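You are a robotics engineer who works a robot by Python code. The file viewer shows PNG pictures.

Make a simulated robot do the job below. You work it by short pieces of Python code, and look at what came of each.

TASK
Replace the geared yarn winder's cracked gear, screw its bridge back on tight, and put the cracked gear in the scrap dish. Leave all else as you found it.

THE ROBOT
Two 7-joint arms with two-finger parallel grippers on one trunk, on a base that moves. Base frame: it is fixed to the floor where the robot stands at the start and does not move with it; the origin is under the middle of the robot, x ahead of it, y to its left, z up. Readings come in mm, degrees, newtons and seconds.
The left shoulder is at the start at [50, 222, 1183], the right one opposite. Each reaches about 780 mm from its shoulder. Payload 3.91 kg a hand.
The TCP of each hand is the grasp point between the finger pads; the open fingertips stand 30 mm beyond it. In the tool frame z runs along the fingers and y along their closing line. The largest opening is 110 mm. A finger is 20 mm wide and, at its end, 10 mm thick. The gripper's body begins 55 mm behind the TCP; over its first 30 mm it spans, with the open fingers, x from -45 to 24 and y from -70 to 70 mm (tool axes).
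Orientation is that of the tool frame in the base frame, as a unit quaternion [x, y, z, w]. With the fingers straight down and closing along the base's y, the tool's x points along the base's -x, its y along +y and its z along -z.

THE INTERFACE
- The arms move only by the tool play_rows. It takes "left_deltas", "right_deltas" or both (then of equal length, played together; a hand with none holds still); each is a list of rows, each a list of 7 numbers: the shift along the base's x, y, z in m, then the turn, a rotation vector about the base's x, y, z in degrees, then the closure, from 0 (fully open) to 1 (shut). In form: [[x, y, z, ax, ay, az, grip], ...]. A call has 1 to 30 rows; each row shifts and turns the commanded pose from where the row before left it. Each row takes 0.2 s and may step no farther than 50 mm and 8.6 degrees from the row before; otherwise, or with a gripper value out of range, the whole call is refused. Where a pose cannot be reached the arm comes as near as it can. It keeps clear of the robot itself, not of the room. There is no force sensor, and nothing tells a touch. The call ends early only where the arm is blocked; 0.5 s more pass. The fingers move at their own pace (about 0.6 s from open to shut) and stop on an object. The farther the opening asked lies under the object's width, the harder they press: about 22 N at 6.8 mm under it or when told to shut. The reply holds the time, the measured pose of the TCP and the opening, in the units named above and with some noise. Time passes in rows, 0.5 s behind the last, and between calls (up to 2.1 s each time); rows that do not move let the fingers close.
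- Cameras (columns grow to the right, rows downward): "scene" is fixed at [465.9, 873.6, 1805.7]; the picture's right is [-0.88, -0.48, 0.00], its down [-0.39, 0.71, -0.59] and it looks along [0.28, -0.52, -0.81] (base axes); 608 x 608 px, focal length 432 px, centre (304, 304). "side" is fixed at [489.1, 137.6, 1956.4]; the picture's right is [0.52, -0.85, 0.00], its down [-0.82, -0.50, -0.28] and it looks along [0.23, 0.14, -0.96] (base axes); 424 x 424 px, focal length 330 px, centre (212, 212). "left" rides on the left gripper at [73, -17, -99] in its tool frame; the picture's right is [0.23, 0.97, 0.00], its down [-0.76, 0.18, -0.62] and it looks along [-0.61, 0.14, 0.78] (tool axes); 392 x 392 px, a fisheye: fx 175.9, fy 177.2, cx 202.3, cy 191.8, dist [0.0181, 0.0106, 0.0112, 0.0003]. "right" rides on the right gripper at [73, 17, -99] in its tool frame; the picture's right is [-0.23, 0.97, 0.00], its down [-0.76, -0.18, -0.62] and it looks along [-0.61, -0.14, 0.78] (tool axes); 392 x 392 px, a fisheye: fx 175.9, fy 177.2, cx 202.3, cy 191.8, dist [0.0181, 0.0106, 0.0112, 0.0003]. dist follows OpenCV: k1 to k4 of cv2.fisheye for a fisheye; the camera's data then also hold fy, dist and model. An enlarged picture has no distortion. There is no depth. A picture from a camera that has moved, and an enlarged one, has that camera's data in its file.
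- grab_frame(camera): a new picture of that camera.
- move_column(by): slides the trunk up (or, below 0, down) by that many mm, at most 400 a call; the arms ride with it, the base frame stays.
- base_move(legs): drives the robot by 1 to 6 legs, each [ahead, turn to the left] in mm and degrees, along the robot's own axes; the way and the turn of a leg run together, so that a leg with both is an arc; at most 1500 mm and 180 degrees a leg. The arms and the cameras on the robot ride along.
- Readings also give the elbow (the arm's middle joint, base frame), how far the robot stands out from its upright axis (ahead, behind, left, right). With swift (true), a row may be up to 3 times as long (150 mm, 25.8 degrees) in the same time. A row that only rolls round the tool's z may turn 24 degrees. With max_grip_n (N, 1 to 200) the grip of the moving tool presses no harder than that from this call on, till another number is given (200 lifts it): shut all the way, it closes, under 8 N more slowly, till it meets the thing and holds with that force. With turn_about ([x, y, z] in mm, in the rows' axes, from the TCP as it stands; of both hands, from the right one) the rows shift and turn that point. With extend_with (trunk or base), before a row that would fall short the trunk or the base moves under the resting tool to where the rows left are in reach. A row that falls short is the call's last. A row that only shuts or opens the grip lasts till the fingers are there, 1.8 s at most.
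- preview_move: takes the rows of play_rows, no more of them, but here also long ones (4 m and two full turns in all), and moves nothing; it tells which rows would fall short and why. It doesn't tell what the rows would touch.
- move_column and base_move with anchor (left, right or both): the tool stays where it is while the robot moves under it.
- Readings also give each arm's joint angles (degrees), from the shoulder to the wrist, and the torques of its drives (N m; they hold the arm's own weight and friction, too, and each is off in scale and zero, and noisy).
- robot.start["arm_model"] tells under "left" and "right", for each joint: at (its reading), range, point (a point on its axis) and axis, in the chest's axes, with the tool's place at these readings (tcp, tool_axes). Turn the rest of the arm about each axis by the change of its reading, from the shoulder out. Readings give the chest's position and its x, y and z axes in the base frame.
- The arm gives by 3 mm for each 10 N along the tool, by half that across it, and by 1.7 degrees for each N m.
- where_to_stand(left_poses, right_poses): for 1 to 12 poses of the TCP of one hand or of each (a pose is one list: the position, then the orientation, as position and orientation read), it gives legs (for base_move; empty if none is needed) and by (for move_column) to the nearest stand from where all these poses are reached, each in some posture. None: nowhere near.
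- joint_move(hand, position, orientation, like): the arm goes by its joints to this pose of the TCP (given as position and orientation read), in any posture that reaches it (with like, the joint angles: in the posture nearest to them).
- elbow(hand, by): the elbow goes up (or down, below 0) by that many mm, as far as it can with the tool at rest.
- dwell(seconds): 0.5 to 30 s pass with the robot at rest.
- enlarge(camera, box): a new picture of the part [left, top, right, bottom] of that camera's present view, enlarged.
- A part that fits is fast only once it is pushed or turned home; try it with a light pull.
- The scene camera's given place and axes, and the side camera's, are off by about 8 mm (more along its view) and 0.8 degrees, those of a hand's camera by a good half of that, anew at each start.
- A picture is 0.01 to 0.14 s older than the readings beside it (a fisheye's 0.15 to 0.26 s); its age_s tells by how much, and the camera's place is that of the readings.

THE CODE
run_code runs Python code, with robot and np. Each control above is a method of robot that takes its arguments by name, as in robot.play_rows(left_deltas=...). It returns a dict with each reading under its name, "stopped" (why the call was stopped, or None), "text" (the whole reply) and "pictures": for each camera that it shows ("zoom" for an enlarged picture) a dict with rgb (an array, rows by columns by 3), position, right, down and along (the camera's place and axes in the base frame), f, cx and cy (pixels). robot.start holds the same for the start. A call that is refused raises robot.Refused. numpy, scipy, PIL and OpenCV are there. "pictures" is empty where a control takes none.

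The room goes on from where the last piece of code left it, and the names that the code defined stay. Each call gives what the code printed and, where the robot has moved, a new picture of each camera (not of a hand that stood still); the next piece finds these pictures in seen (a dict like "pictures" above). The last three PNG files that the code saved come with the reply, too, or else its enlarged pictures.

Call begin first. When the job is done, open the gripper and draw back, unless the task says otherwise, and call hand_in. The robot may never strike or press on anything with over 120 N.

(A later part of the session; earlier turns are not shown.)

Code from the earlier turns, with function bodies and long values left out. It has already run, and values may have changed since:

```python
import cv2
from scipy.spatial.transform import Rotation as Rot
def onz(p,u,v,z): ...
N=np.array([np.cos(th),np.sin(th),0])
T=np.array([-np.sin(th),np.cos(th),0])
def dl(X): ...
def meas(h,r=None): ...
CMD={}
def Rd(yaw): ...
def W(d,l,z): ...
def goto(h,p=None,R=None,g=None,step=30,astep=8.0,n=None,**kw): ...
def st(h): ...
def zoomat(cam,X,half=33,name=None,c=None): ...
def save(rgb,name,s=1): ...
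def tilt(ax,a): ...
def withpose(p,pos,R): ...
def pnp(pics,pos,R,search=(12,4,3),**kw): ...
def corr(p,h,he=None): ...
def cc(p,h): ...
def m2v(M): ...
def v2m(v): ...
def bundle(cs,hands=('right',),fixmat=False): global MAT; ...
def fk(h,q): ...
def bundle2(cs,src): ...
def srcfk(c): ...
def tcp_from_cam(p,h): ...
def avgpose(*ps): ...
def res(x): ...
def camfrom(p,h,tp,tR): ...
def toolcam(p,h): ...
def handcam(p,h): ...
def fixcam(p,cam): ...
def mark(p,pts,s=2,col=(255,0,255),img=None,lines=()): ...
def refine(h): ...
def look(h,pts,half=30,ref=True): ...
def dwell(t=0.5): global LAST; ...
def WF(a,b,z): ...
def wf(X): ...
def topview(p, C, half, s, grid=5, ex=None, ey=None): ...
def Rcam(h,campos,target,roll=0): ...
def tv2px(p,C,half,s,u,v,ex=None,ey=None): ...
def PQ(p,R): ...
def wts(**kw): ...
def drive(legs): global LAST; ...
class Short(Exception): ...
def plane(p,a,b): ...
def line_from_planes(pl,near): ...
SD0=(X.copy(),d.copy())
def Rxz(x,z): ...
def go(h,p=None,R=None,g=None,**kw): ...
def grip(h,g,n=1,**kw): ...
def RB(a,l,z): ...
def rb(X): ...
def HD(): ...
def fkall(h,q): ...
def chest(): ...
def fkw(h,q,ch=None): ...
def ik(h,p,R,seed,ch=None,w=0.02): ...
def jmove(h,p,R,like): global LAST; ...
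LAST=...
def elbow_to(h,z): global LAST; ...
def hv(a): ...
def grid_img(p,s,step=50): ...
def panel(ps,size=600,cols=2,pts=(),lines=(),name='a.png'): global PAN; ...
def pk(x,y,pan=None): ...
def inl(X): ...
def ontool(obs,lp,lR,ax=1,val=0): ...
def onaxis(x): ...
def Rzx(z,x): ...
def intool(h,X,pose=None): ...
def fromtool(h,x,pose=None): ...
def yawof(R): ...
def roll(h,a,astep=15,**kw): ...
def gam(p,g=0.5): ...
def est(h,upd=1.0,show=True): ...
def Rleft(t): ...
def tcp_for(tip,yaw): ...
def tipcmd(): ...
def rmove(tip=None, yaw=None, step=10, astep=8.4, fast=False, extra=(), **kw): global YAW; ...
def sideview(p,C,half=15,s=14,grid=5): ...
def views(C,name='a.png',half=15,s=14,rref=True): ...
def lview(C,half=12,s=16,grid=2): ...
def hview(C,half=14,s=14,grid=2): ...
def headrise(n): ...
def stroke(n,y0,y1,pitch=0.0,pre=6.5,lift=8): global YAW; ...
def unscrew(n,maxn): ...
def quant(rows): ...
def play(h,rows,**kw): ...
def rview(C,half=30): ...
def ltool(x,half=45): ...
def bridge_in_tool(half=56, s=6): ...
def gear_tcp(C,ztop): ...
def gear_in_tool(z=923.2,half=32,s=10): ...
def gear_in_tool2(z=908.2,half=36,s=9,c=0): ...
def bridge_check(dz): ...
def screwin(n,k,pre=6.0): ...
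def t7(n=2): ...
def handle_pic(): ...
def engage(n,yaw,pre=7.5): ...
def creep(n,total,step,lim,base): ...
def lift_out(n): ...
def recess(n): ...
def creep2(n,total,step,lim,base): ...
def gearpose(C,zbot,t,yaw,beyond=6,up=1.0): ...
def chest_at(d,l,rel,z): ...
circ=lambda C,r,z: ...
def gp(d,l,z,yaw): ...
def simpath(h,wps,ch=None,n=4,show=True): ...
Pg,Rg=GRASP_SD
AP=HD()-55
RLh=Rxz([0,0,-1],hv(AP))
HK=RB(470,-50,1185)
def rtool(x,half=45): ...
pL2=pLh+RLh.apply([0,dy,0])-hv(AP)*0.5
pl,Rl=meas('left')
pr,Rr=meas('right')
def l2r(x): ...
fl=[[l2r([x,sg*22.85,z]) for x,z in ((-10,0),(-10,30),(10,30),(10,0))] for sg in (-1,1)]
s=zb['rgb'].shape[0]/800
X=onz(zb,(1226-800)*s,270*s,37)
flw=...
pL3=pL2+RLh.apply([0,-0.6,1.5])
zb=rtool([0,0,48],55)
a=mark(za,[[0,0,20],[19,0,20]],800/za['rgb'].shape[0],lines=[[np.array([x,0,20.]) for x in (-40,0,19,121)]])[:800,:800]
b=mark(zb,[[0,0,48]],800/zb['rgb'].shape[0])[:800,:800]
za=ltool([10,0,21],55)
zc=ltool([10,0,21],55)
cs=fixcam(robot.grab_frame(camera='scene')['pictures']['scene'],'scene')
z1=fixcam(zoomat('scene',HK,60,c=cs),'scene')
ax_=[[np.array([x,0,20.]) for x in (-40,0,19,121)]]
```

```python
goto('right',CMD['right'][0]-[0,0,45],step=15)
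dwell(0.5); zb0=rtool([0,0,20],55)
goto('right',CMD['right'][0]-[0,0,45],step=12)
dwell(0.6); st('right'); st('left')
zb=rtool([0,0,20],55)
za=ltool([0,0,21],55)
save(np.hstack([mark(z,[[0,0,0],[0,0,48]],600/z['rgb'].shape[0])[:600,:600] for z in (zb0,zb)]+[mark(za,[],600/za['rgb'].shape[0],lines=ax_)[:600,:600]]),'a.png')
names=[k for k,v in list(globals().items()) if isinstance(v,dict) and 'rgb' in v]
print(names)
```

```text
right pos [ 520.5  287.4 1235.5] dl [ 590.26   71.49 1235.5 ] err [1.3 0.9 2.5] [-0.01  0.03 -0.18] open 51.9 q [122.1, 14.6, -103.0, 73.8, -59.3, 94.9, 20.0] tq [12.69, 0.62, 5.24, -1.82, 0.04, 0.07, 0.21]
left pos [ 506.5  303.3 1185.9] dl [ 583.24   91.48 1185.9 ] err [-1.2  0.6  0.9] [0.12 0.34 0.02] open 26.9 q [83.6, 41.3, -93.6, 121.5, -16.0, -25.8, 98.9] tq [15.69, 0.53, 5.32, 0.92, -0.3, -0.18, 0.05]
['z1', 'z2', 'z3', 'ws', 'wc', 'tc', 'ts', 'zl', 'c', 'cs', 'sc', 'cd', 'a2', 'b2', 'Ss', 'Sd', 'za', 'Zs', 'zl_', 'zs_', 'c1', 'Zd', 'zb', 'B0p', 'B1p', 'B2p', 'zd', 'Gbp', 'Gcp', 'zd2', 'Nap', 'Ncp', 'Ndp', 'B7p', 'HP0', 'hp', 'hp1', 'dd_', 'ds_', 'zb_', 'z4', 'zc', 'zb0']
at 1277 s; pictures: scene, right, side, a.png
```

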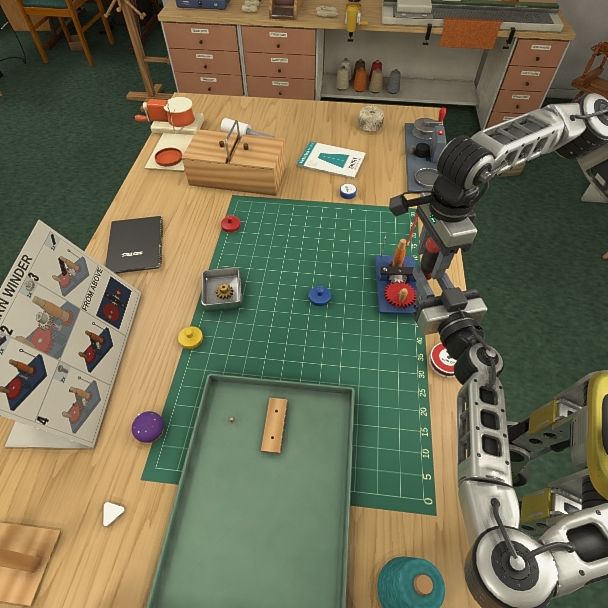

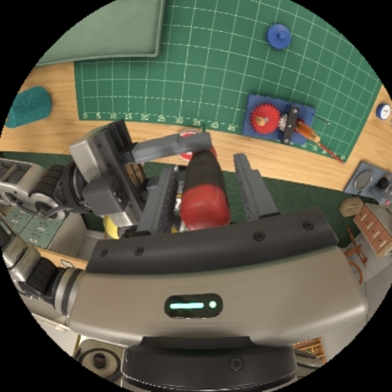

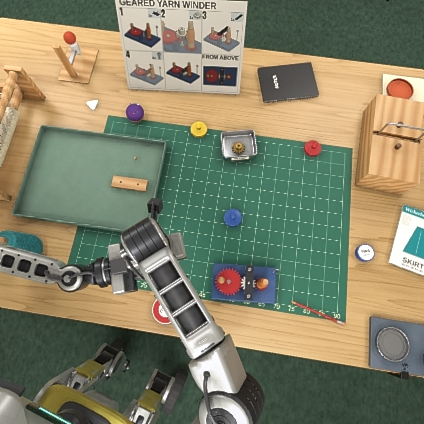

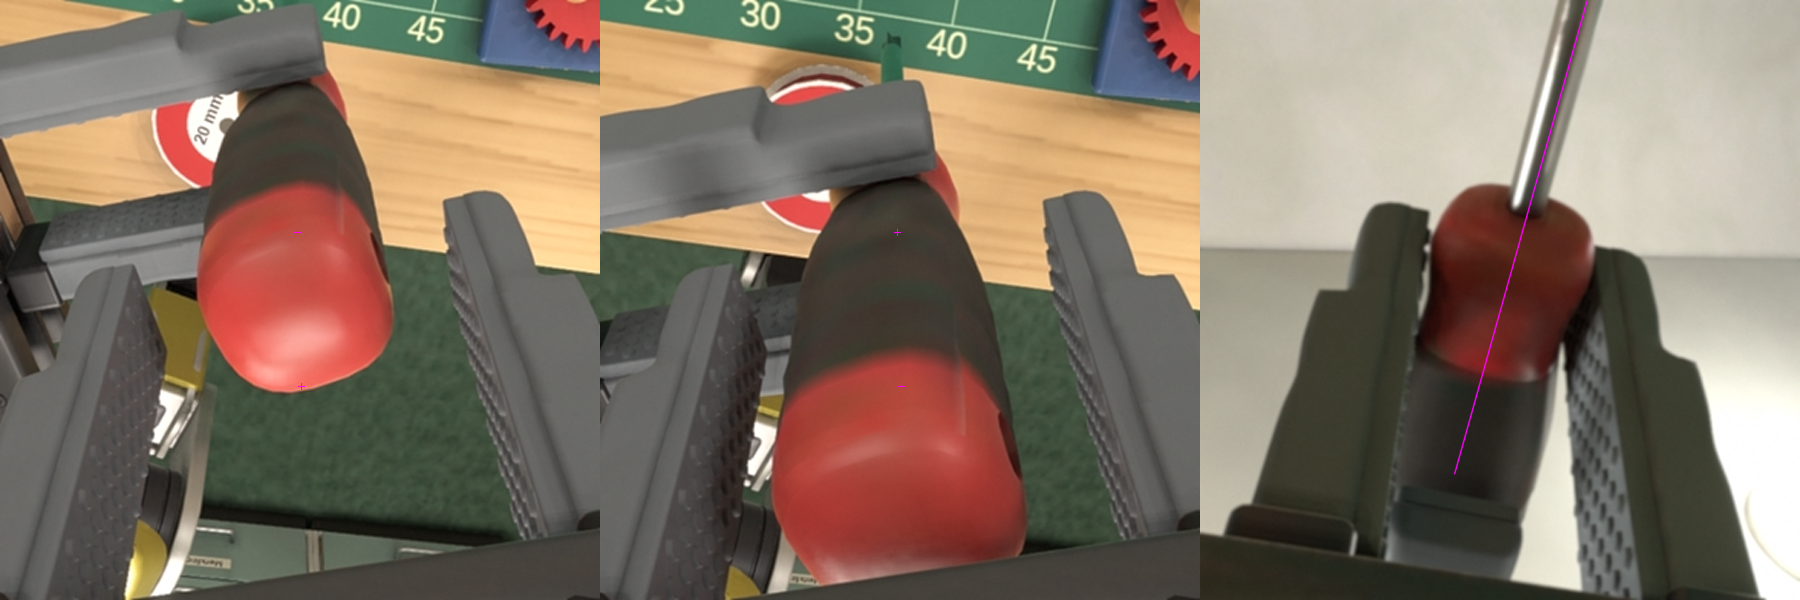

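```python
goto('right',CMD['right'][0]+[-0.6,0,-1.0])
grip('right',1-36/110,1); grip('right',1.0,1); dwell(0.6); st('right'); st('left')
if 27.5<LAST['right_opening']<31:
    grip('left',1-46/110,1); dwell(0.5)
    go('left',pL3-hv(AP)*40,RLh,step=15)
    YAW=yawof(CMD['right'][1]); print(YAW)
    rmove(None,AP+95,astep=8.4)
    dwell(0.6); st('right'); st('left')
za=ltool([10,0,60],50)
olds=[globals()[k] for k in ['Ss','Sd','HP0','hp','hp1','dd_','ds_','zb_']]+[za]
ims=[cv2.resize(p['rgb'],(560,560),interpolation=cv2.INTER_CUBIC) for p in olds]
save(np.vstack([np.hstack(ims[i:i+3]) for i in (0,3,6)]),'a.png')
```

```text
right pos [ 518.5  287.9 1232.6] dl [ 588.59   72.7  1232.6 ] err [-0.1  1.4  0.6] [-0.01  0.03 -0.18] open 29.1 q [122.0, 14.8, -103.0, 74.3, -59.4, 94.7, 20.2] tq [12.5, 0.35, 5.59, -1.77, 0.22, 0.03, 0.24]
left pos [ 506.4  303.4 1185.8] dl [ 583.18   91.61 1185.8 ] err [-1.3  0.7  0.8] [0.08 0.27 0.06] open 26.9 q [83.6, 41.4, -93.6, 121.5, -16.0, -25.8, 98.9] tq [15.55, 0.59, 5.49, 1.24, -0.34, -0.19, 0.03]
-135.92368915525392
right pos [ 520.4  286.8 1232.3] dl [ 589.94   70.97 1232.3 ] err [1.3 0.7 0.3] [ 0.01 -0.03 -0.05] open 29.1 q [111.5, 15.7, -86.4, 74.2, -72.2, 104.3, -158.6] tq [13.45, 0.74, 5.86, -0.45, 0.12, 0.07, 0.17]
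left pos [ 481.1  330.6 1185.6] dl [ 569.91  126.3  1185.6 ] err [ 0.2 -1.8  0.6] [-0.1   0.26  0.02] open 45.5 q [82.8, 49.0, -93.8, 128.4, -18.5, -25.2, 100.1] tq [13.83, 0.63, 4.66, 1.21, -0.23, -0.15, 0.01]
at 1287 s; pictures: scene, right, left, side, a.png
```

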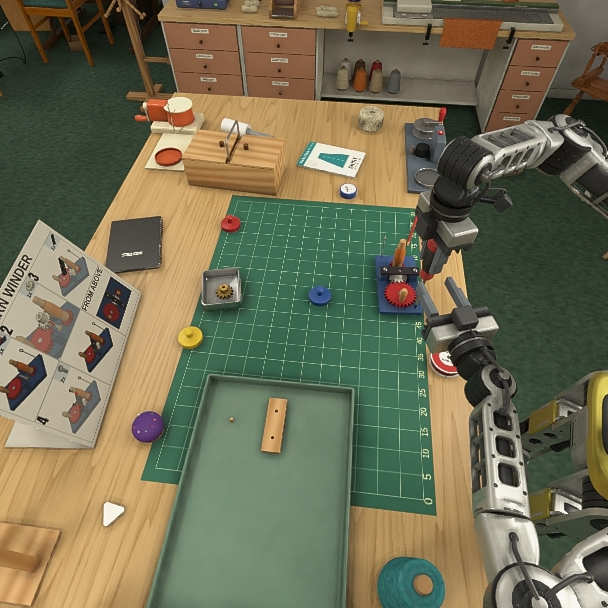

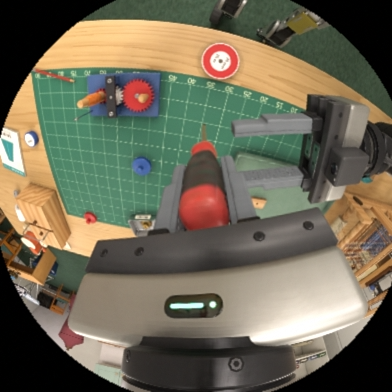

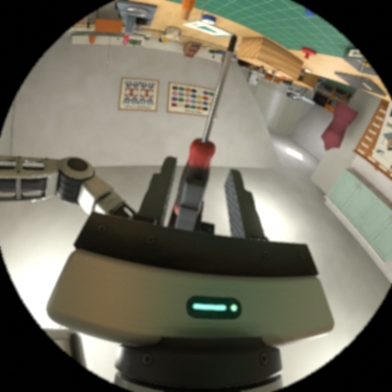

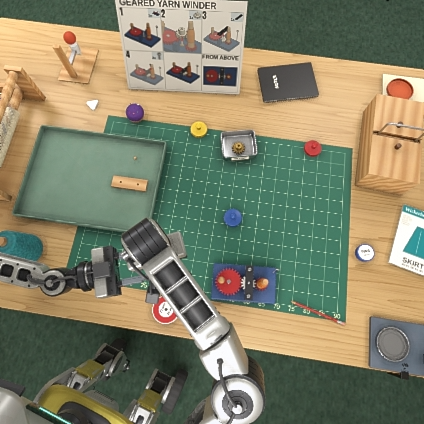

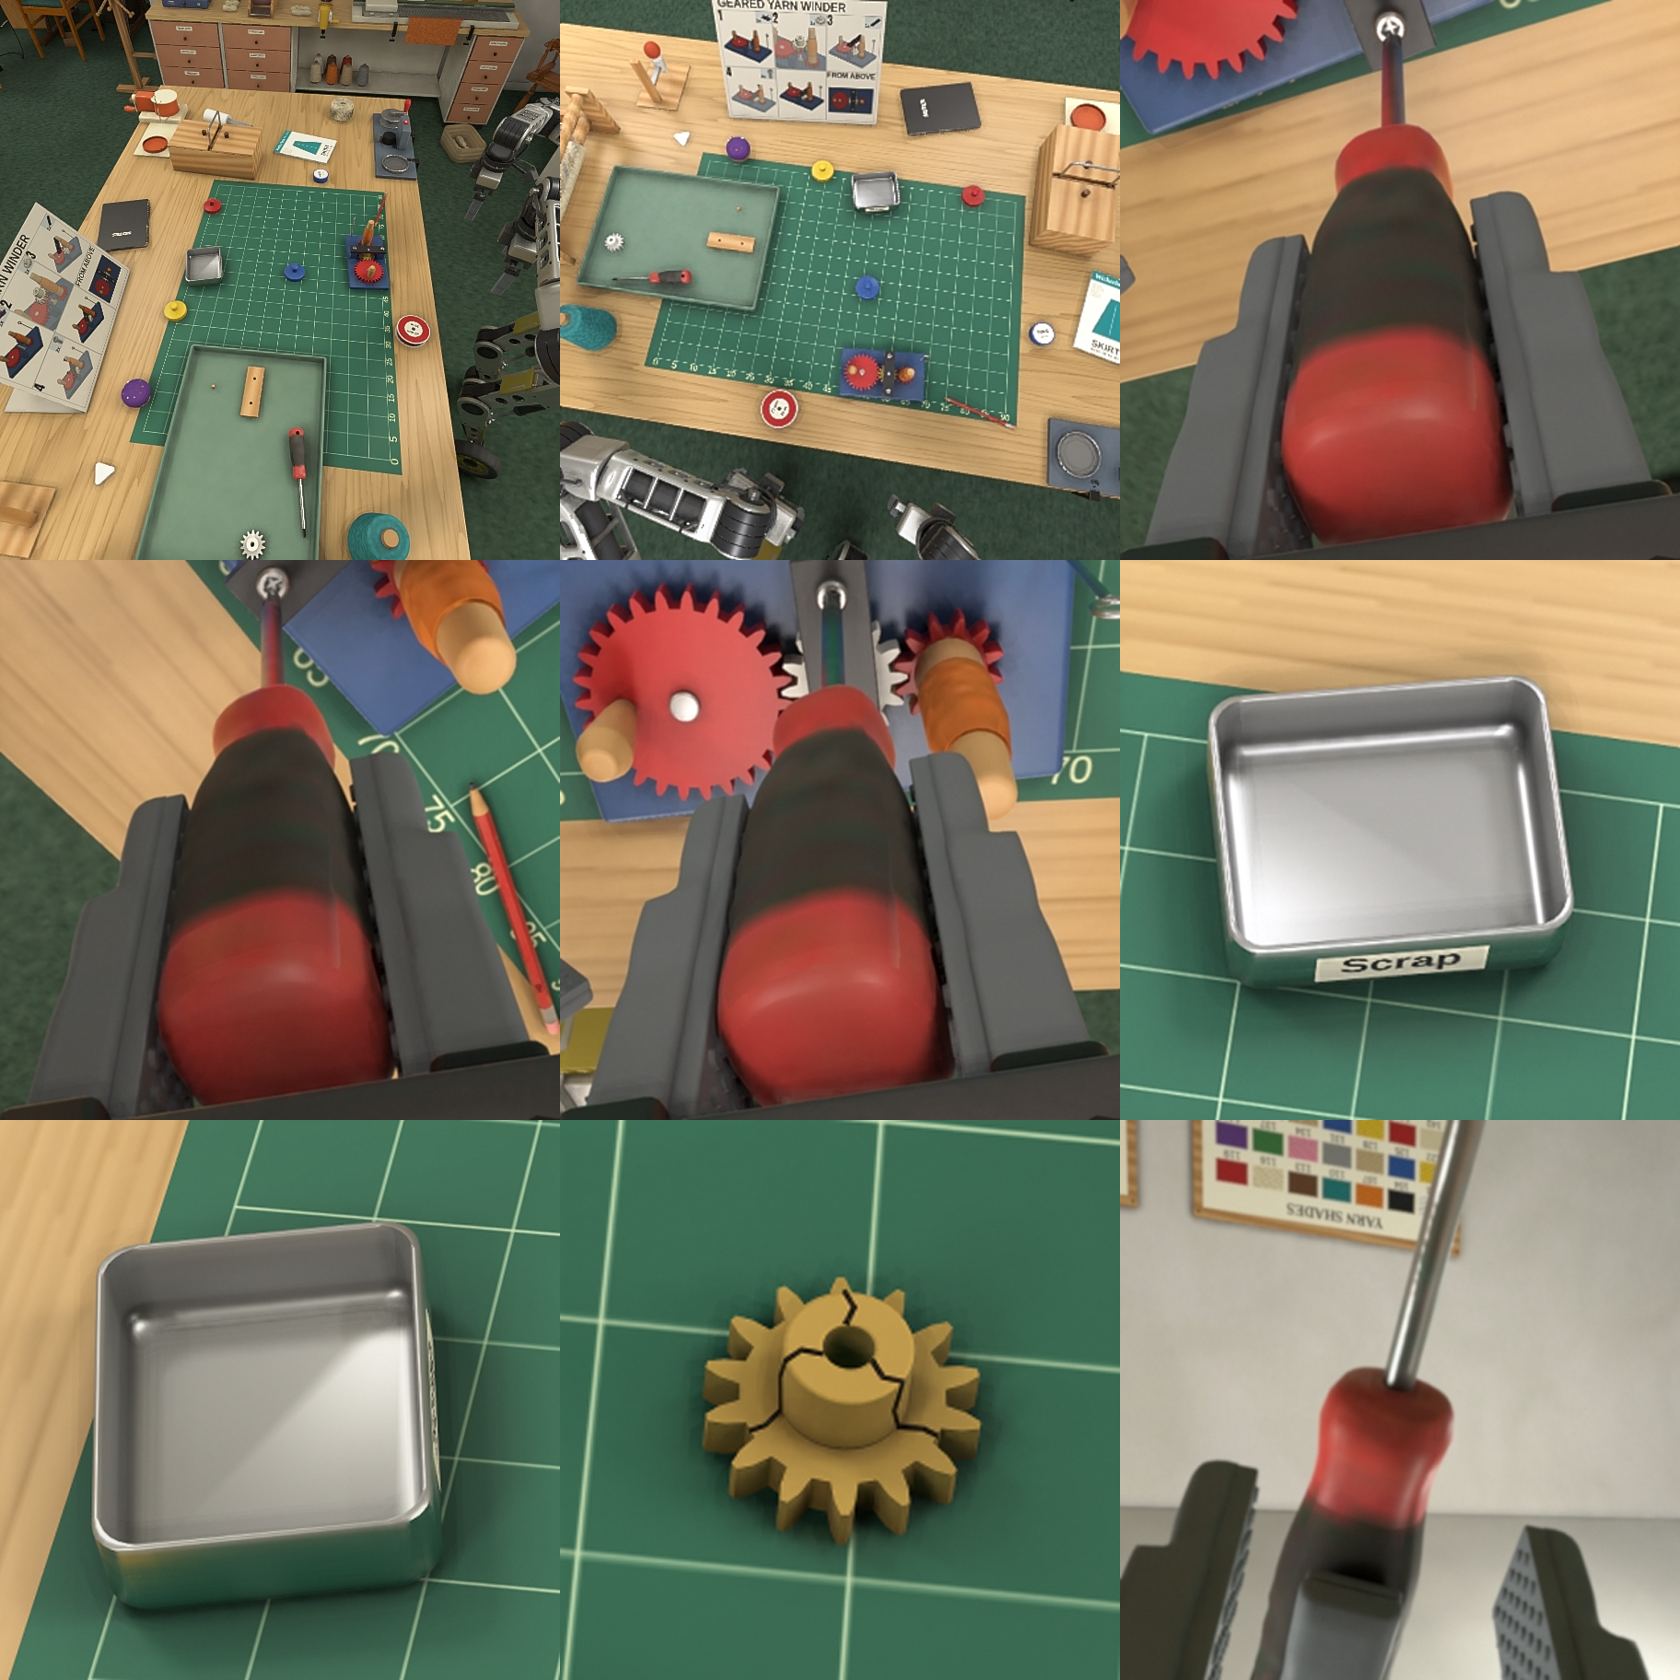

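```python
go('left',pL3,RLh,step=10)
dwell(0.6); st('left'); st('right')
za=ltool([10,0,21],55); zb=rtool([0,0,48],55)
pl,Rl=meas('left'); pr,Rr=meas('right')
fl=[[l2r([x,sg*22.85,z]) for x,z in ((-10,0),(-10,30),(10,30),(10,0))] for sg in (-1,1)]
print('axis in left tool',Rl.inv().apply(pr+Rr.apply([0,0,48])-pl))
a=mark(za,[[0,0,20],[19,0,20]],800/za['rgb'].shape[0],lines=ax_)[:800,:800]
b=mark(zb,[[0,0,48]],800/zb['rgb'].shape[0],lines=fl)[:800,:800]
save(np.hstack([a,b]),'a.png')
```

```text
left pos [ 506.4  301.  1186.6] dl [ 582.28   89.38 1186.6 ] err [-1.3 -1.7  1.6] [-0.1   0.26 -0.13] open 45.5 q [83.3, 41.1, -93.4, 121.5, -16.4, -26.1, 99.1] tq [15.7, 0.38, 4.97, 1.04, -0.24, -0.14, 0.05]
right pos [ 520.4  286.7 1232.3] dl [ 589.91   70.88 1232.3 ] err [1.3 0.6 0.3] [-0.09 -0.07 -0.15] open 29.1 q [111.5, 15.7, -86.4, 74.2, -72.2, 104.3, -158.5] tq [13.43, 0.73, 6.07, -0.36, 0.05, 0.08, 0.17]
axis in left tool [ 2.27  0.83 20.09]
at 1289 s; pictures: scene, left, side, a.png
```

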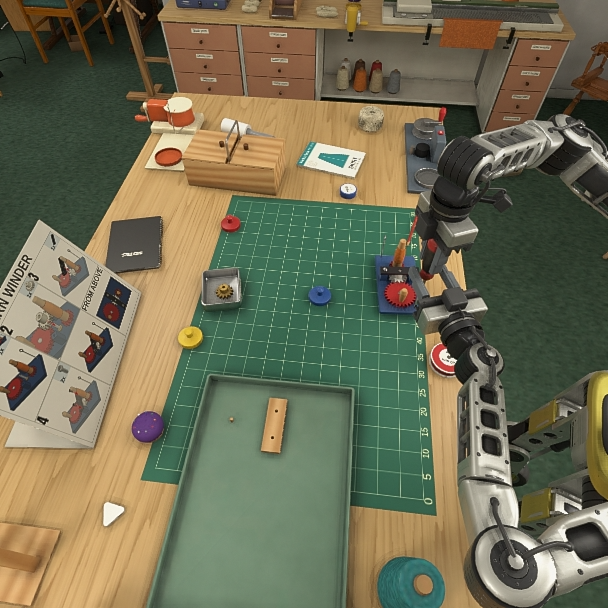

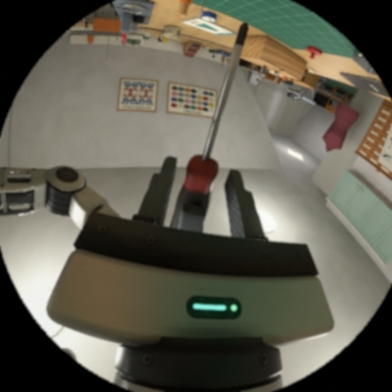

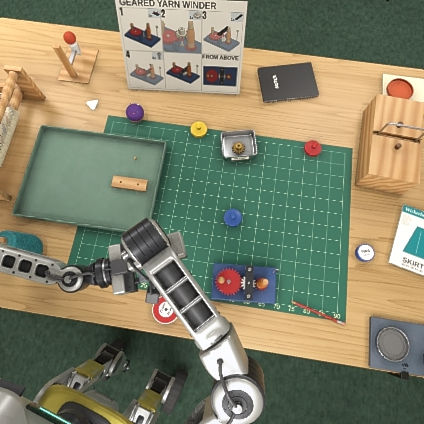

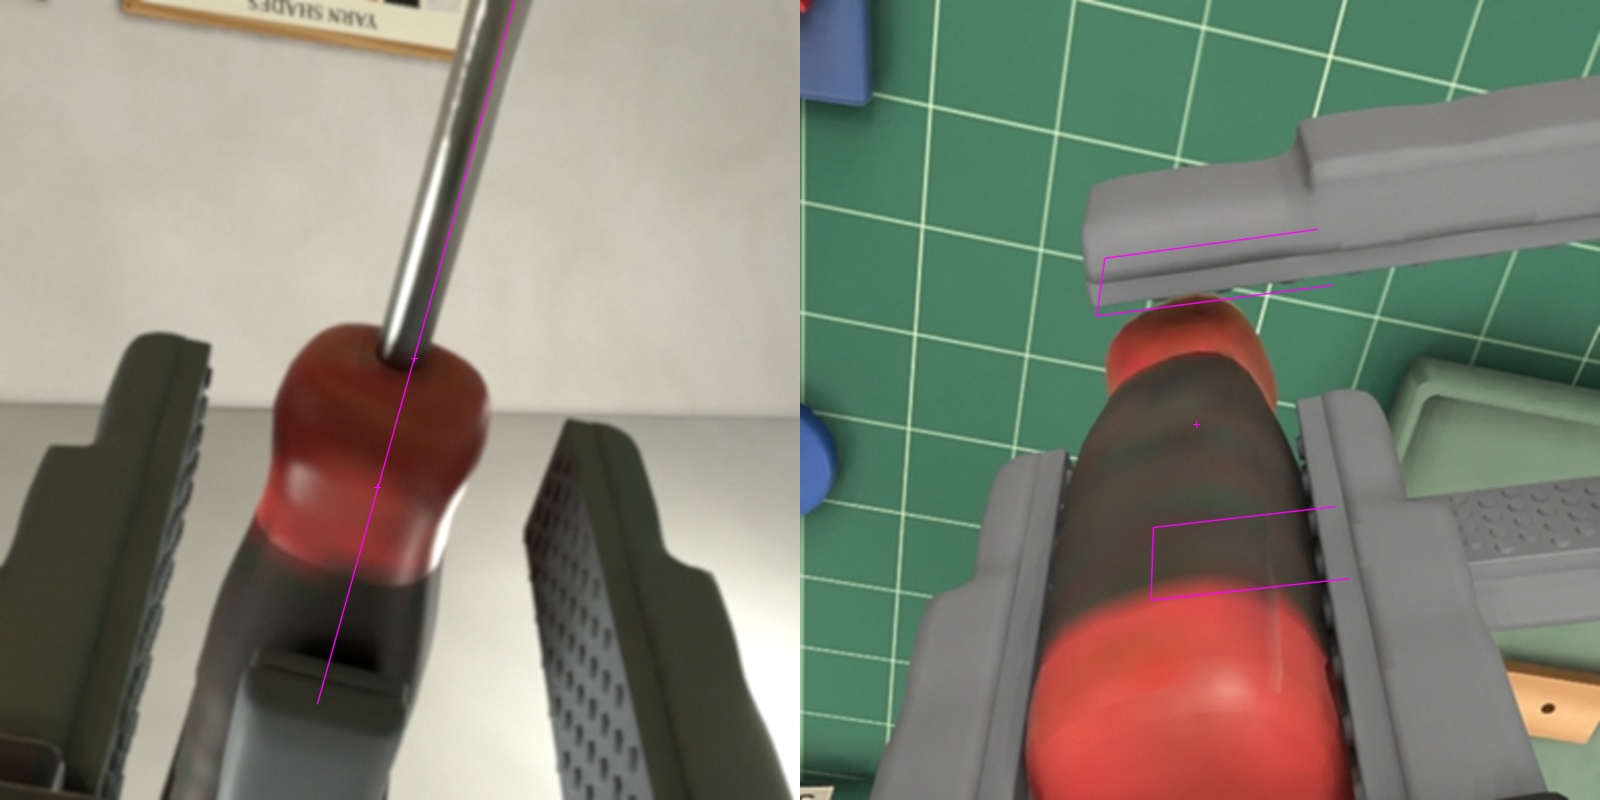

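```python
rmove(None,AP+84)
go('left',pL3+RLh.apply([0,-0.8,0]),RLh)
dwell(0.5)
z0_=ltool([10,0,21],55)
grip('left',1-33/110,1); grip('left',1.0,1); dwell(0.7); st('left'); st('right')
za=ltool([10,0,21],55)
if 25<LAST['left_opening']<29:
    grip('right',1-52/110,1); dwell(0.6)
    goto('right',CMD['right'][0]+[0,0,90],step=20)
    dwell(0.5); st('right'); st('left')
zc=ltool([10,0,21],55)
save(np.hstack([mark(z,[[0,0,20],[19,0,20]],600/z['rgb'].shape[0],lines=ax_)[:600,:600] for z in (z0_,za,zc)]),'a.png')
```

```text
left pos [ 505.8  300.4 1185.2] dl [ 581.5    89.05 1185.2 ] err [-1.3 -1.7  0.2] [-0.09  0.08 -0.2 ] open 26.3 q [83.4, 41.0, -93.4, 121.7, -16.3, -26.3, 98.9] tq [15.66, 1.14, 5.14, -0.02, -0.21, -0.83, 0.1]
right pos [ 518.8  286.4 1232.1] dl [ 588.31   71.2  1232.1 ] err [-0.2  0.4  0.1] [ 0.04 -0.14 -0.19] open 29.1 q [113.0, 15.9, -88.7, 74.4, -70.5, 102.8, -147.9] tq [13.35, 0.39, 6.03, -0.23, 0.38, 0.54, 0.17]
right pos [ 518.   287.6 1322.4] dl [ 588.02   72.61 1322.4 ] err [-1.   1.6  0.4] [-0.1   0.3  -0.19] open 52.4 q [122.6, 9.4, -88.9, 57.8, -64.7, 112.0, -155.2] tq [12.14, 1.24, 4.79, -1.16, 0.08, 0.06, 0.21]
left pos [ 506.5  300.3 1185.7] dl [ 582.11   88.7  1185.7 ] err [-0.6 -1.8  0.7] [-0.02  0.23 -0.05] open 26.2 q [83.3, 41.0, -93.4, 121.6, -16.4, -26.3, 99.0] tq [15.76, 0.55, 5.33, 0.85, -0.32, -0.18, 0.01]
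at 1296 s; pictures: scene, right, left, side, a.png
```

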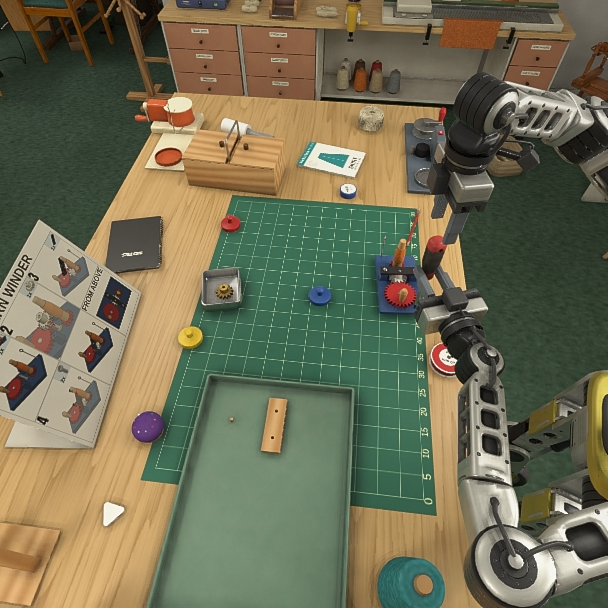

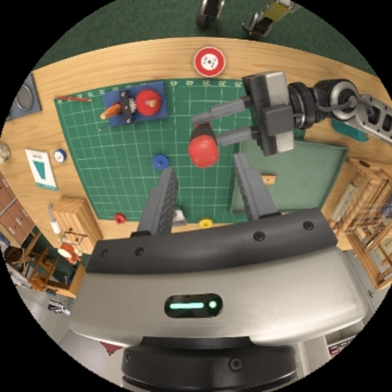

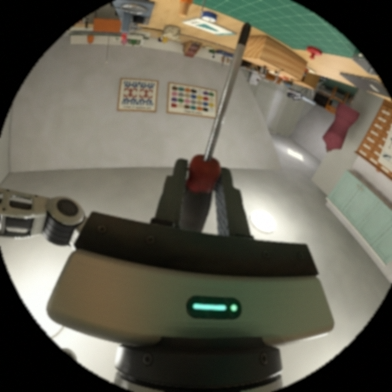

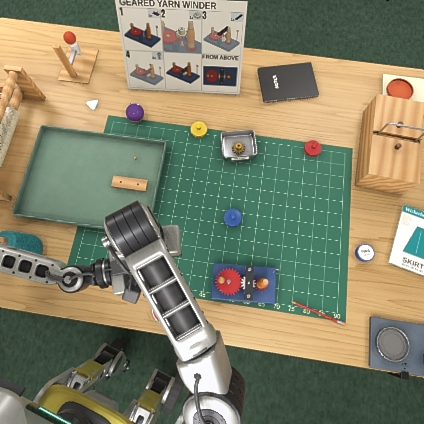

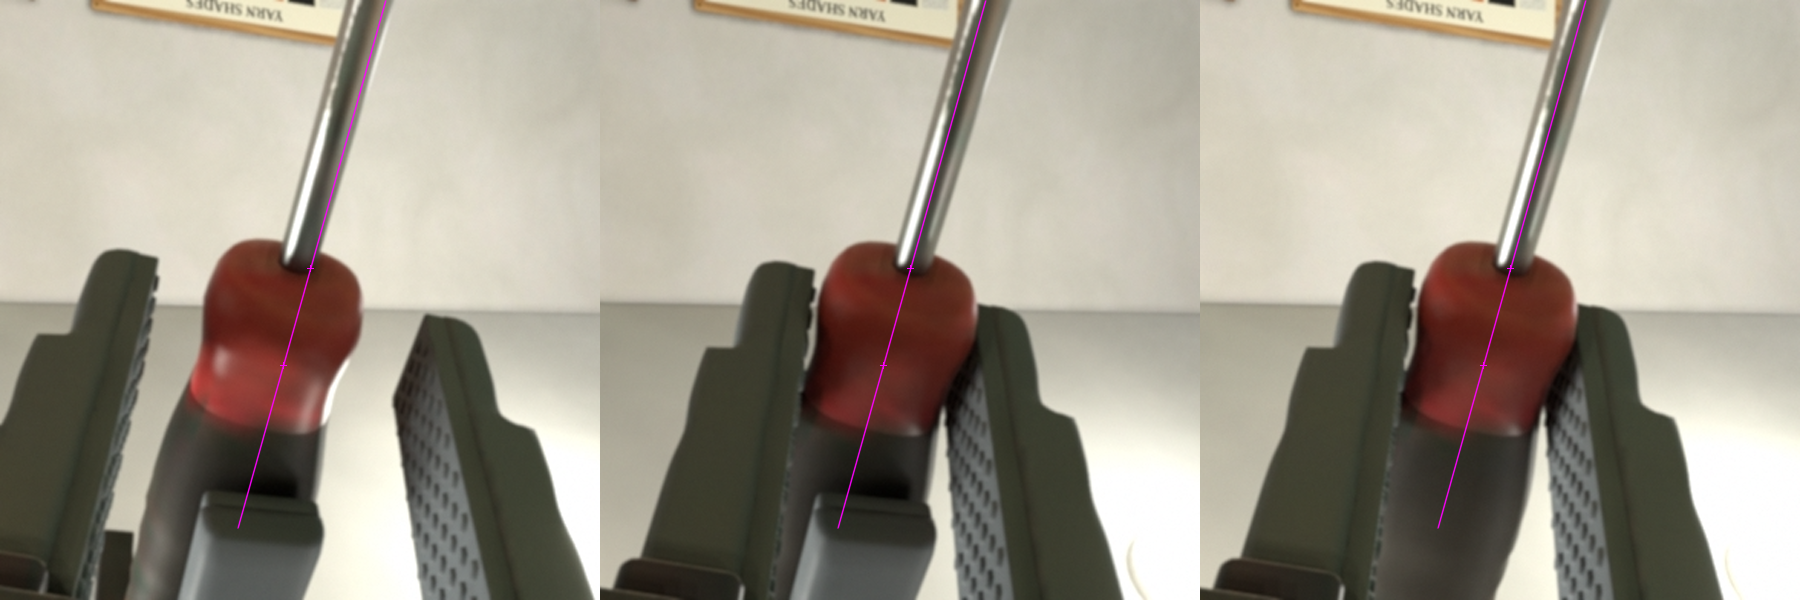

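```python
goto('right',RB(400,-230,1320),step=30)
goto('right',RB(370,-300,1260),Rd(HD()-40),g=0.3,step=30)
st('right')
# the lay-down pose: shaft start at tool (19,0,20)
pP=SD0[0]-Rg.apply([19,0,20])
rv=(Rg*RLh.inv()).as_rotvec(); print(np.degrees(np.linalg.norm(rv)))
wl=[(W(660,150,1150),Rot.from_rotvec(rv*0.5)*RLh),(W(740,260,1080),Rg),(pP+[0,0,130]+N*10,Rg),(pP+[0,0,50],Rg),(pP,Rg)]
simpath('left',wl,n=6)
```

```text
right pos [ 451.5   27.3 1261.5] dl [ 428.85 -143.82 1261.5 ] err [0.4 0.8 1.5] [0.23 0.03 0.04] open 77.2 q [141.9, 60.1, -113.3, 103.6, -60.4, 106.1, -97.5] tq [7.97, -5.28, 5.65, -1.46, 0.04, 0.1, 0.14]
85.47312689522269
[ 660.  150. 1150.] [ 136.   22. -147.  101.    3.   14.  119.] 0.0 elb [ 477.  486. 1428.] wr [ 619.  284. 1278.] cam [ 609.  272. 1159.]
[ 740.  260. 1080.] [ 120.   15. -147.   66.  -35.   63.  138.] 0.0 elb [ 520.  438. 1369.] wr [ 737.  276. 1269.] cam [ 707.  346. 1175.]
[ 748.  455. 1050.] [ 121.   43. -147.   73.  -51.   64.  125.] 0.0 elb [ 497.  578. 1341.] wr [ 746.  471. 1239.] cam [ 716.  541. 1146.]
[738. 455. 970.] [ 112.   43. -146.   75.  -55.   55.  127.] 0.0 elb [ 510.  577. 1305.] wr [ 736.  471. 1159.] cam [ 706.  541. 1066.]
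[738. 455. 920.] [ 104.   42. -145.   71.  -54.   50.  125.] 0.0 elb [ 521.  567. 1277.] wr [ 736.  471. 1109.] cam [ 706.  541. 1016.]
at 1300 s; pictures: scene, right, side
```

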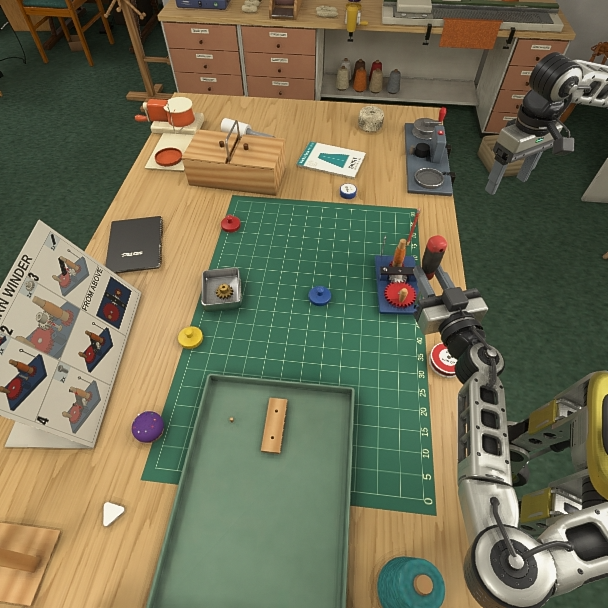

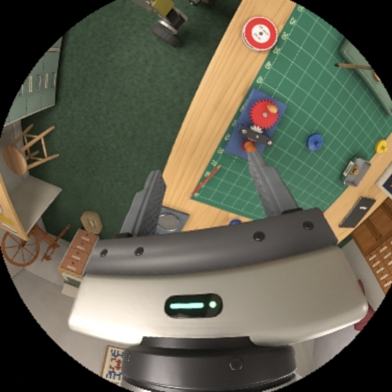

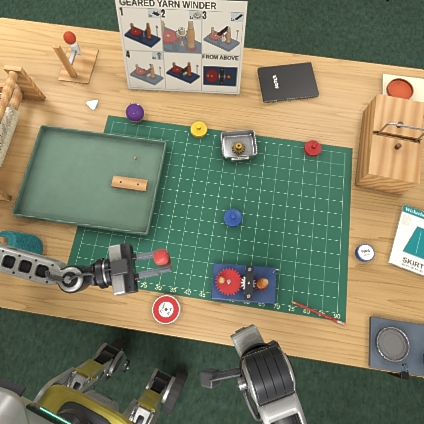

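```python
def Rp(t,yaw):
    return tilt(np.cross([0,0,1],hv(yaw)),-t)*Rd(yaw)
print((Rp(90,AP)*RLh.inv()).magnitude())
wl=[(W(650,190,1185),Rp(88,AP+35)),(W(690,240,1160),Rp(50,AP+40)),(W(730,290,1100),Rp(10,AP+25)),(pP+[0,0,140]+N*10-T*60,Rg),(pP+[0,0,60]+N*4,Rg),(pP,Rg)]
simpath('left',wl,n=8)
for p,R in wl: print('tip',np.round(dl(p+R.apply([121,0,20]))),'butt',np.round(dl(p+R.apply([-85,0,20]))))
```

```text
2.237726045655905e-16
[ 650.  190. 1185.] [ 85.  47. -95. 130.  -8. -63.  94.] 0.0 elb [ 513.  586. 1217.] wr [ 494.  299. 1192.] cam [ 554.  237. 1107.]
[ 690.  240. 1160.] [103.  49. -96. 117.  56. -61.  64.] 0.0 elb [ 505.  595. 1282.] wr [ 564.  313. 1282.] cam [ 567.  291. 1163.]
[ 730.  290. 1100.] [101.  38. -97.  80.  96. -81.  11.] 0.0 elb [ 530.  542. 1280.] wr [ 707.  313. 1287.] cam [ 648.  348. 1187.]
[ 748.  395. 1060.] [ 96.  47. -98.  73.  98. -84. -39.] 0.0 elb [ 514.  584. 1258.] wr [ 745.  411. 1249.] cam [ 716.  481. 1156.]
[742. 455. 980.] [  88.   54. -100.   74.   96.  -75.  -46.] 0.0 elb [ 496.  615. 1227.] wr [ 739.  471. 1169.] cam [ 710.  541. 1076.]
[738. 455. 920.] [  82.   52. -102.   71.   95.  -67.  -47.] 0.0 elb [ 499.  607. 1204.] wr [ 735.  471. 1109.] cam [ 706.  541. 1016.]
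tip [ 663.  181. 1063.] butt [ 669.  177. 1269.]
tip [ 636.  271. 1054.] butt [ 751.  205. 1212.]
tip [ 648.  372. 1059.] butt [ 792.  228. 1095.]
tip [ 728.  512. 1030.] butt [ 764.  310. 1048.]
tip [722. 572. 950.] butt [758. 370. 968.]
tip [718. 572. 890.] butt [754. 370. 908.]
at 1300 s; pictures: none, as the robot has not moved
```

```python
for p,R in wl[:4]:
    go('left',p,R,step=25,astep=6)
    st('left'); print('   elb',dl(np.array(LAST['left_elbow'])))
    if LAST['left_elbow'][2]<1170: elbow_to('left',1215)
tp,tR=est('left')
za=ltool([30,0,21],75)
cs=fixcam(robot.grab_frame(camera='scene')['pictures']['scene'],'scene')
cd=fixcam(robot.grab_frame(camera='side')['pictures']['side'],'side')
z1=fixcam(zoomat('scene',tp,90,c=cs),'scene'); z2=fixcam(zoomat('side',tp,60,c=cd),'side')
axw=[[tp+tR.apply([x,0,20]) for x in (-85,19,121)],[SD0[0]+SD0[1]*x for x in (-104,0,102)]]
save(np.hstack([mark(za,[[19,0,20]],650/za['rgb'].shape[0],lines=ax_)[:650,:650]]+[mark(z,[],650/z['rgb'].shape[0],lines=axw)[:650,:650] for z in (z1,z2)]),'a.png')
```

```text
left pos [ 532.4  417.6 1184.2] dl [ 650.07  187.75 1184.2 ] err [ 0.9 -2.1 -0.8] [-0.06  0.04 -0.06] open 26.2 q [85.7, 47.1, -95.6, 129.7, -8.0, -63.0, 94.5] tq [15.2, 0.07, 5.14, 0.81, -0.65, -0.16, 0.03]
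   elb [ 513.44  586.36 1220.5 ]
left pos [ 549.2  479.4 1159.7] dl [ 688.8   238.76 1159.7 ] err [-0.7 -1.6 -0.3] [-0.17  0.04 -0.11] open 26.2 q [105.7, 49.0, -99.2, 117.1, 56.4, -60.1, 65.0] tq [15.37, -0.29, 5.19, -0.11, -0.51, 0.53, 0.07]
   elb [ 502.3   596.68 1287.3 ]
left pos [ 568.2  541.5 1101.5] dl [ 729.68  289.22 1101.5 ] err [-0.  -0.8  1.5] [0.01 0.08 0.16] open 26.2 q [103.4, 37.7, -101.7, 80.1, 99.1, -78.8, 11.6] tq [20.23, -0.19, 4.8, -0.23, -0.05, 0.43, 0.06]
   elb [ 528.55  541.53 1290.5 ]
left pos [ 545.5  646.2 1061.8] dl [ 747.85  394.8  1061.8 ] err [-0.5 -0.2  1.6] [-0.22 -0.14 -0.22] open 26.2 q [98.5, 47.1, -101.6, 73.8, 100.3, -82.5, -39.6] tq [19.05, -0.74, 4.81, -0.01, 0.01, 0.18, 0.09]
   elb [ 515.53  583.79 1266.6 ]
est left n 9 off [-1.66 -1.19  0.96] rot [-0.11 -0.24 -0.03] reading off [-1.3 -1.1  1.2]
at 1308 s; pictures: scene, left, side, a.png
```

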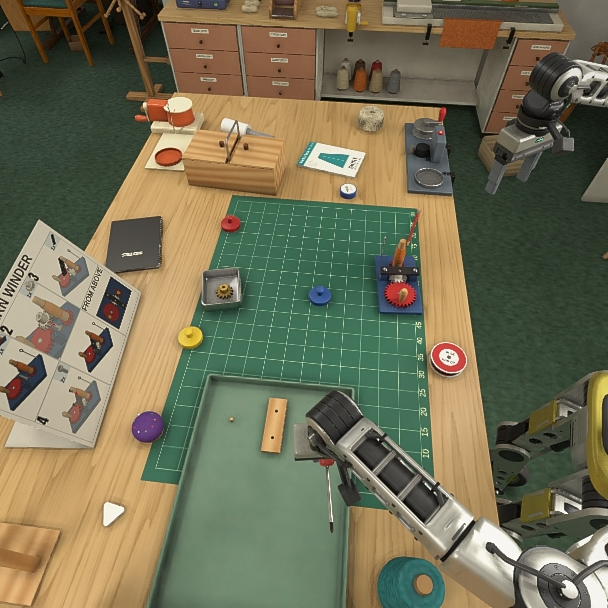

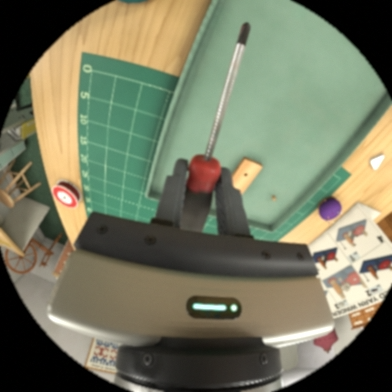

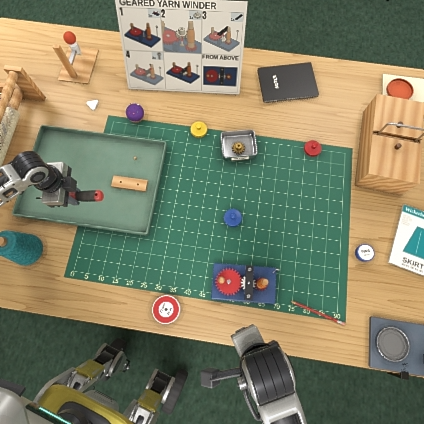

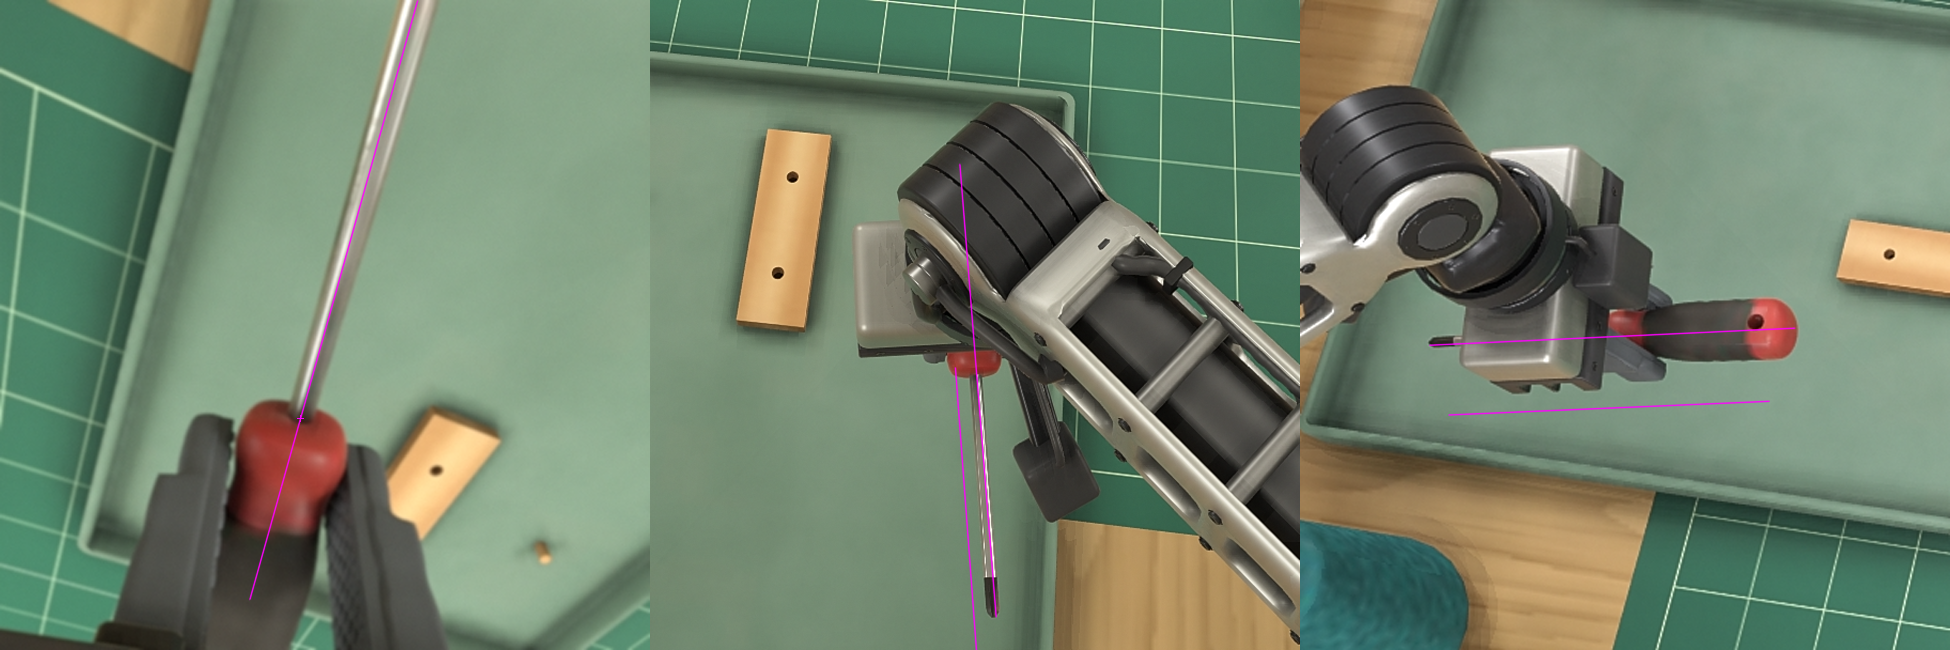

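```python
pP2=pP+N*3
go('left',pP2+[0,0,70],Rg,step=25)
print('elb',dl(np.array(LAST['left_elbow'])))
go('left',pP2+[0,0,15],Rg,step=18)
dwell(0.6); st('left'); print('elb',dl(np.array(LAST['left_elbow'])))
tp,tR=meas('left')
za=ltool([40,0,21],85)
cs=fixcam(robot.grab_frame(camera='scene')['pictures']['scene'],'scene')
cd=fixcam(robot.grab_frame(camera='side')['pictures']['side'],'side')
z1=fixcam(zoomat('scene',tp,100,c=cs),'scene'); z2=fixcam(zoomat('side',tp,60,c=cd),'side')
axw=[[tp+tR.apply([x,0,20]) for x in (-85,19,121)]]
save(np.hstack([mark(za,[[19,0,20]],650/za['rgb'].shape[0],lines=ax_)[:650,:650]]+[mark(z,[],650/z['rgb'].shape[0],lines=axw)[:650,:650] for z in (z1,z2)]),'a.png')
print(dl(tp+tR.apply([121,0,20])))
```

```text
elb [ 493.3  616.6 1235. ]
left pos [518.4 702.1 938.4] dl [743.66 456.78 938.4 ] err [-0.3  1.5  4.2] [-0.02 -0.25 -0.06] open 26.2 q [83.7, 52.0, -103.1, 70.2, 96.4, -68.2, -48.0] tq [17.87, 0.72, 4.4, -0.09, 0.1, 0.17, 0.03]
elb [ 502.39  606.25 1219.5 ]
[723.04 573.71 907.68]
at 1312 s; pictures: scene, left, side, a.png
```

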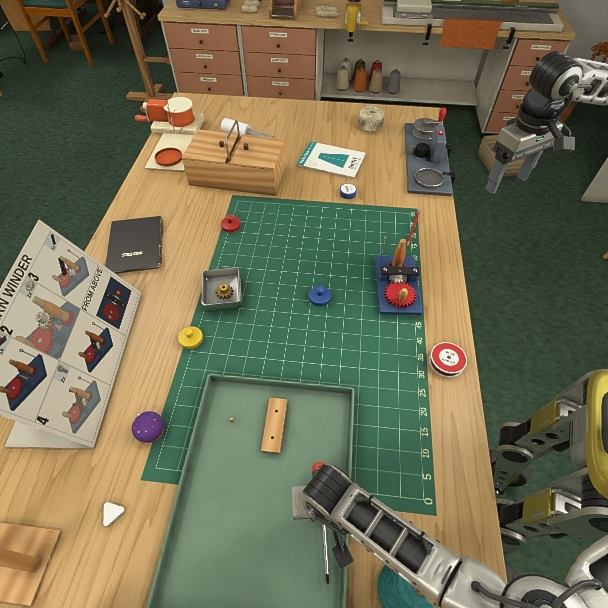

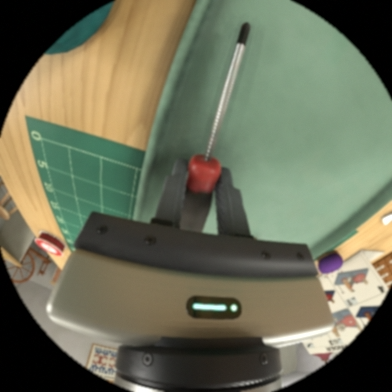

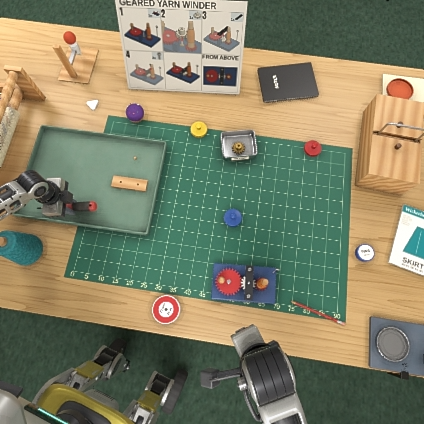

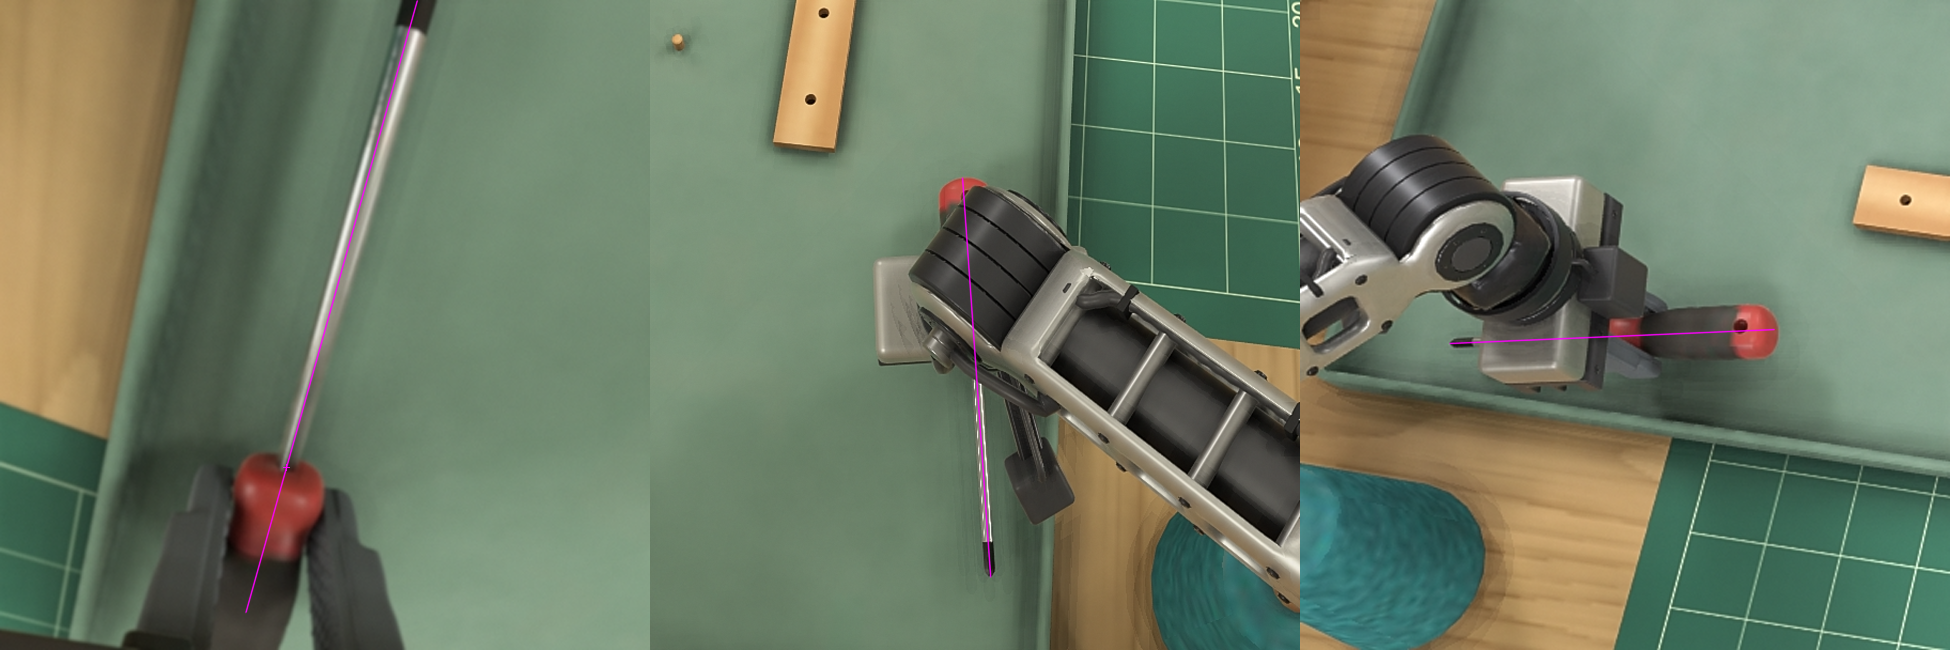

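```python
print(dl(pP2))
goto('left',CMD['left'][0]-[0,0,12],step=6); dwell(0.5); st('left')
base_t=np.array(LAST['left_joint torques'])
for k in range(5):
    goto('left',CMD['left'][0]-[0,0,1.5]); dwell(0.5); st('left')
    tq=np.array(LAST['left_joint torques'])
    if base_t[0]-tq[0]>1.3 or LAST['left_position'][2]<pP2[2]+0.3: break
za=ltool([40,0,21],85)
save(mark(za,[[19,0,20]],800/za['rgb'].shape[0],lines=ax_),'a.png')
```

```text
[741.43 454.8  920.2 ]
left pos [520.  701.4 927.7] dl [744.88 455.53 927.7 ] err [1.3 0.8 5.5] [-0.02 -0.25 -0.06] open 26.2 q [82.2, 51.2, -102.9, 69.1, 96.1, -67.0, -48.4] tq [17.98, 1.52, 4.46, 0.05, 0.1, 0.11, 0.01]
left pos [519.1 701.1 923. ] dl [743.94 455.59 923.  ] err [0.4 0.5 2.3] [-0.12 -0.19 -0.06] open 26.2 q [81.6, 51.1, -102.9, 68.9, 96.0, -66.4, -48.4] tq [18.39, 1.34, 4.37, 0.16, 0.1, 0.11, 0.04]
left pos [518.1 701.1 920.7] dl [743.01 455.96 920.7 ] err [-0.6  0.5  1.5] [-0.12 -0.19 -0.06] open 26.2 q [81.4, 51.0, -102.9, 68.8, 96.0, -66.3, -48.4] tq [18.44, 1.54, 4.42, 0.07, 0.07, 0.12, 0.01]
left pos [518.9 700.  918.8] dl [743.34 454.65 918.8 ] err [ 0.2 -0.6  1.1] [-0.12 -0.19 -0.06] open 26.2 q [81.2, 50.9, -102.9, 68.7, 96.0, -66.1, -48.5] tq [18.28, 1.25, 4.19, 0.12, 0.1, 0.13, 0.05]
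at 1317 s; pictures: scene, left, side, a.png
```

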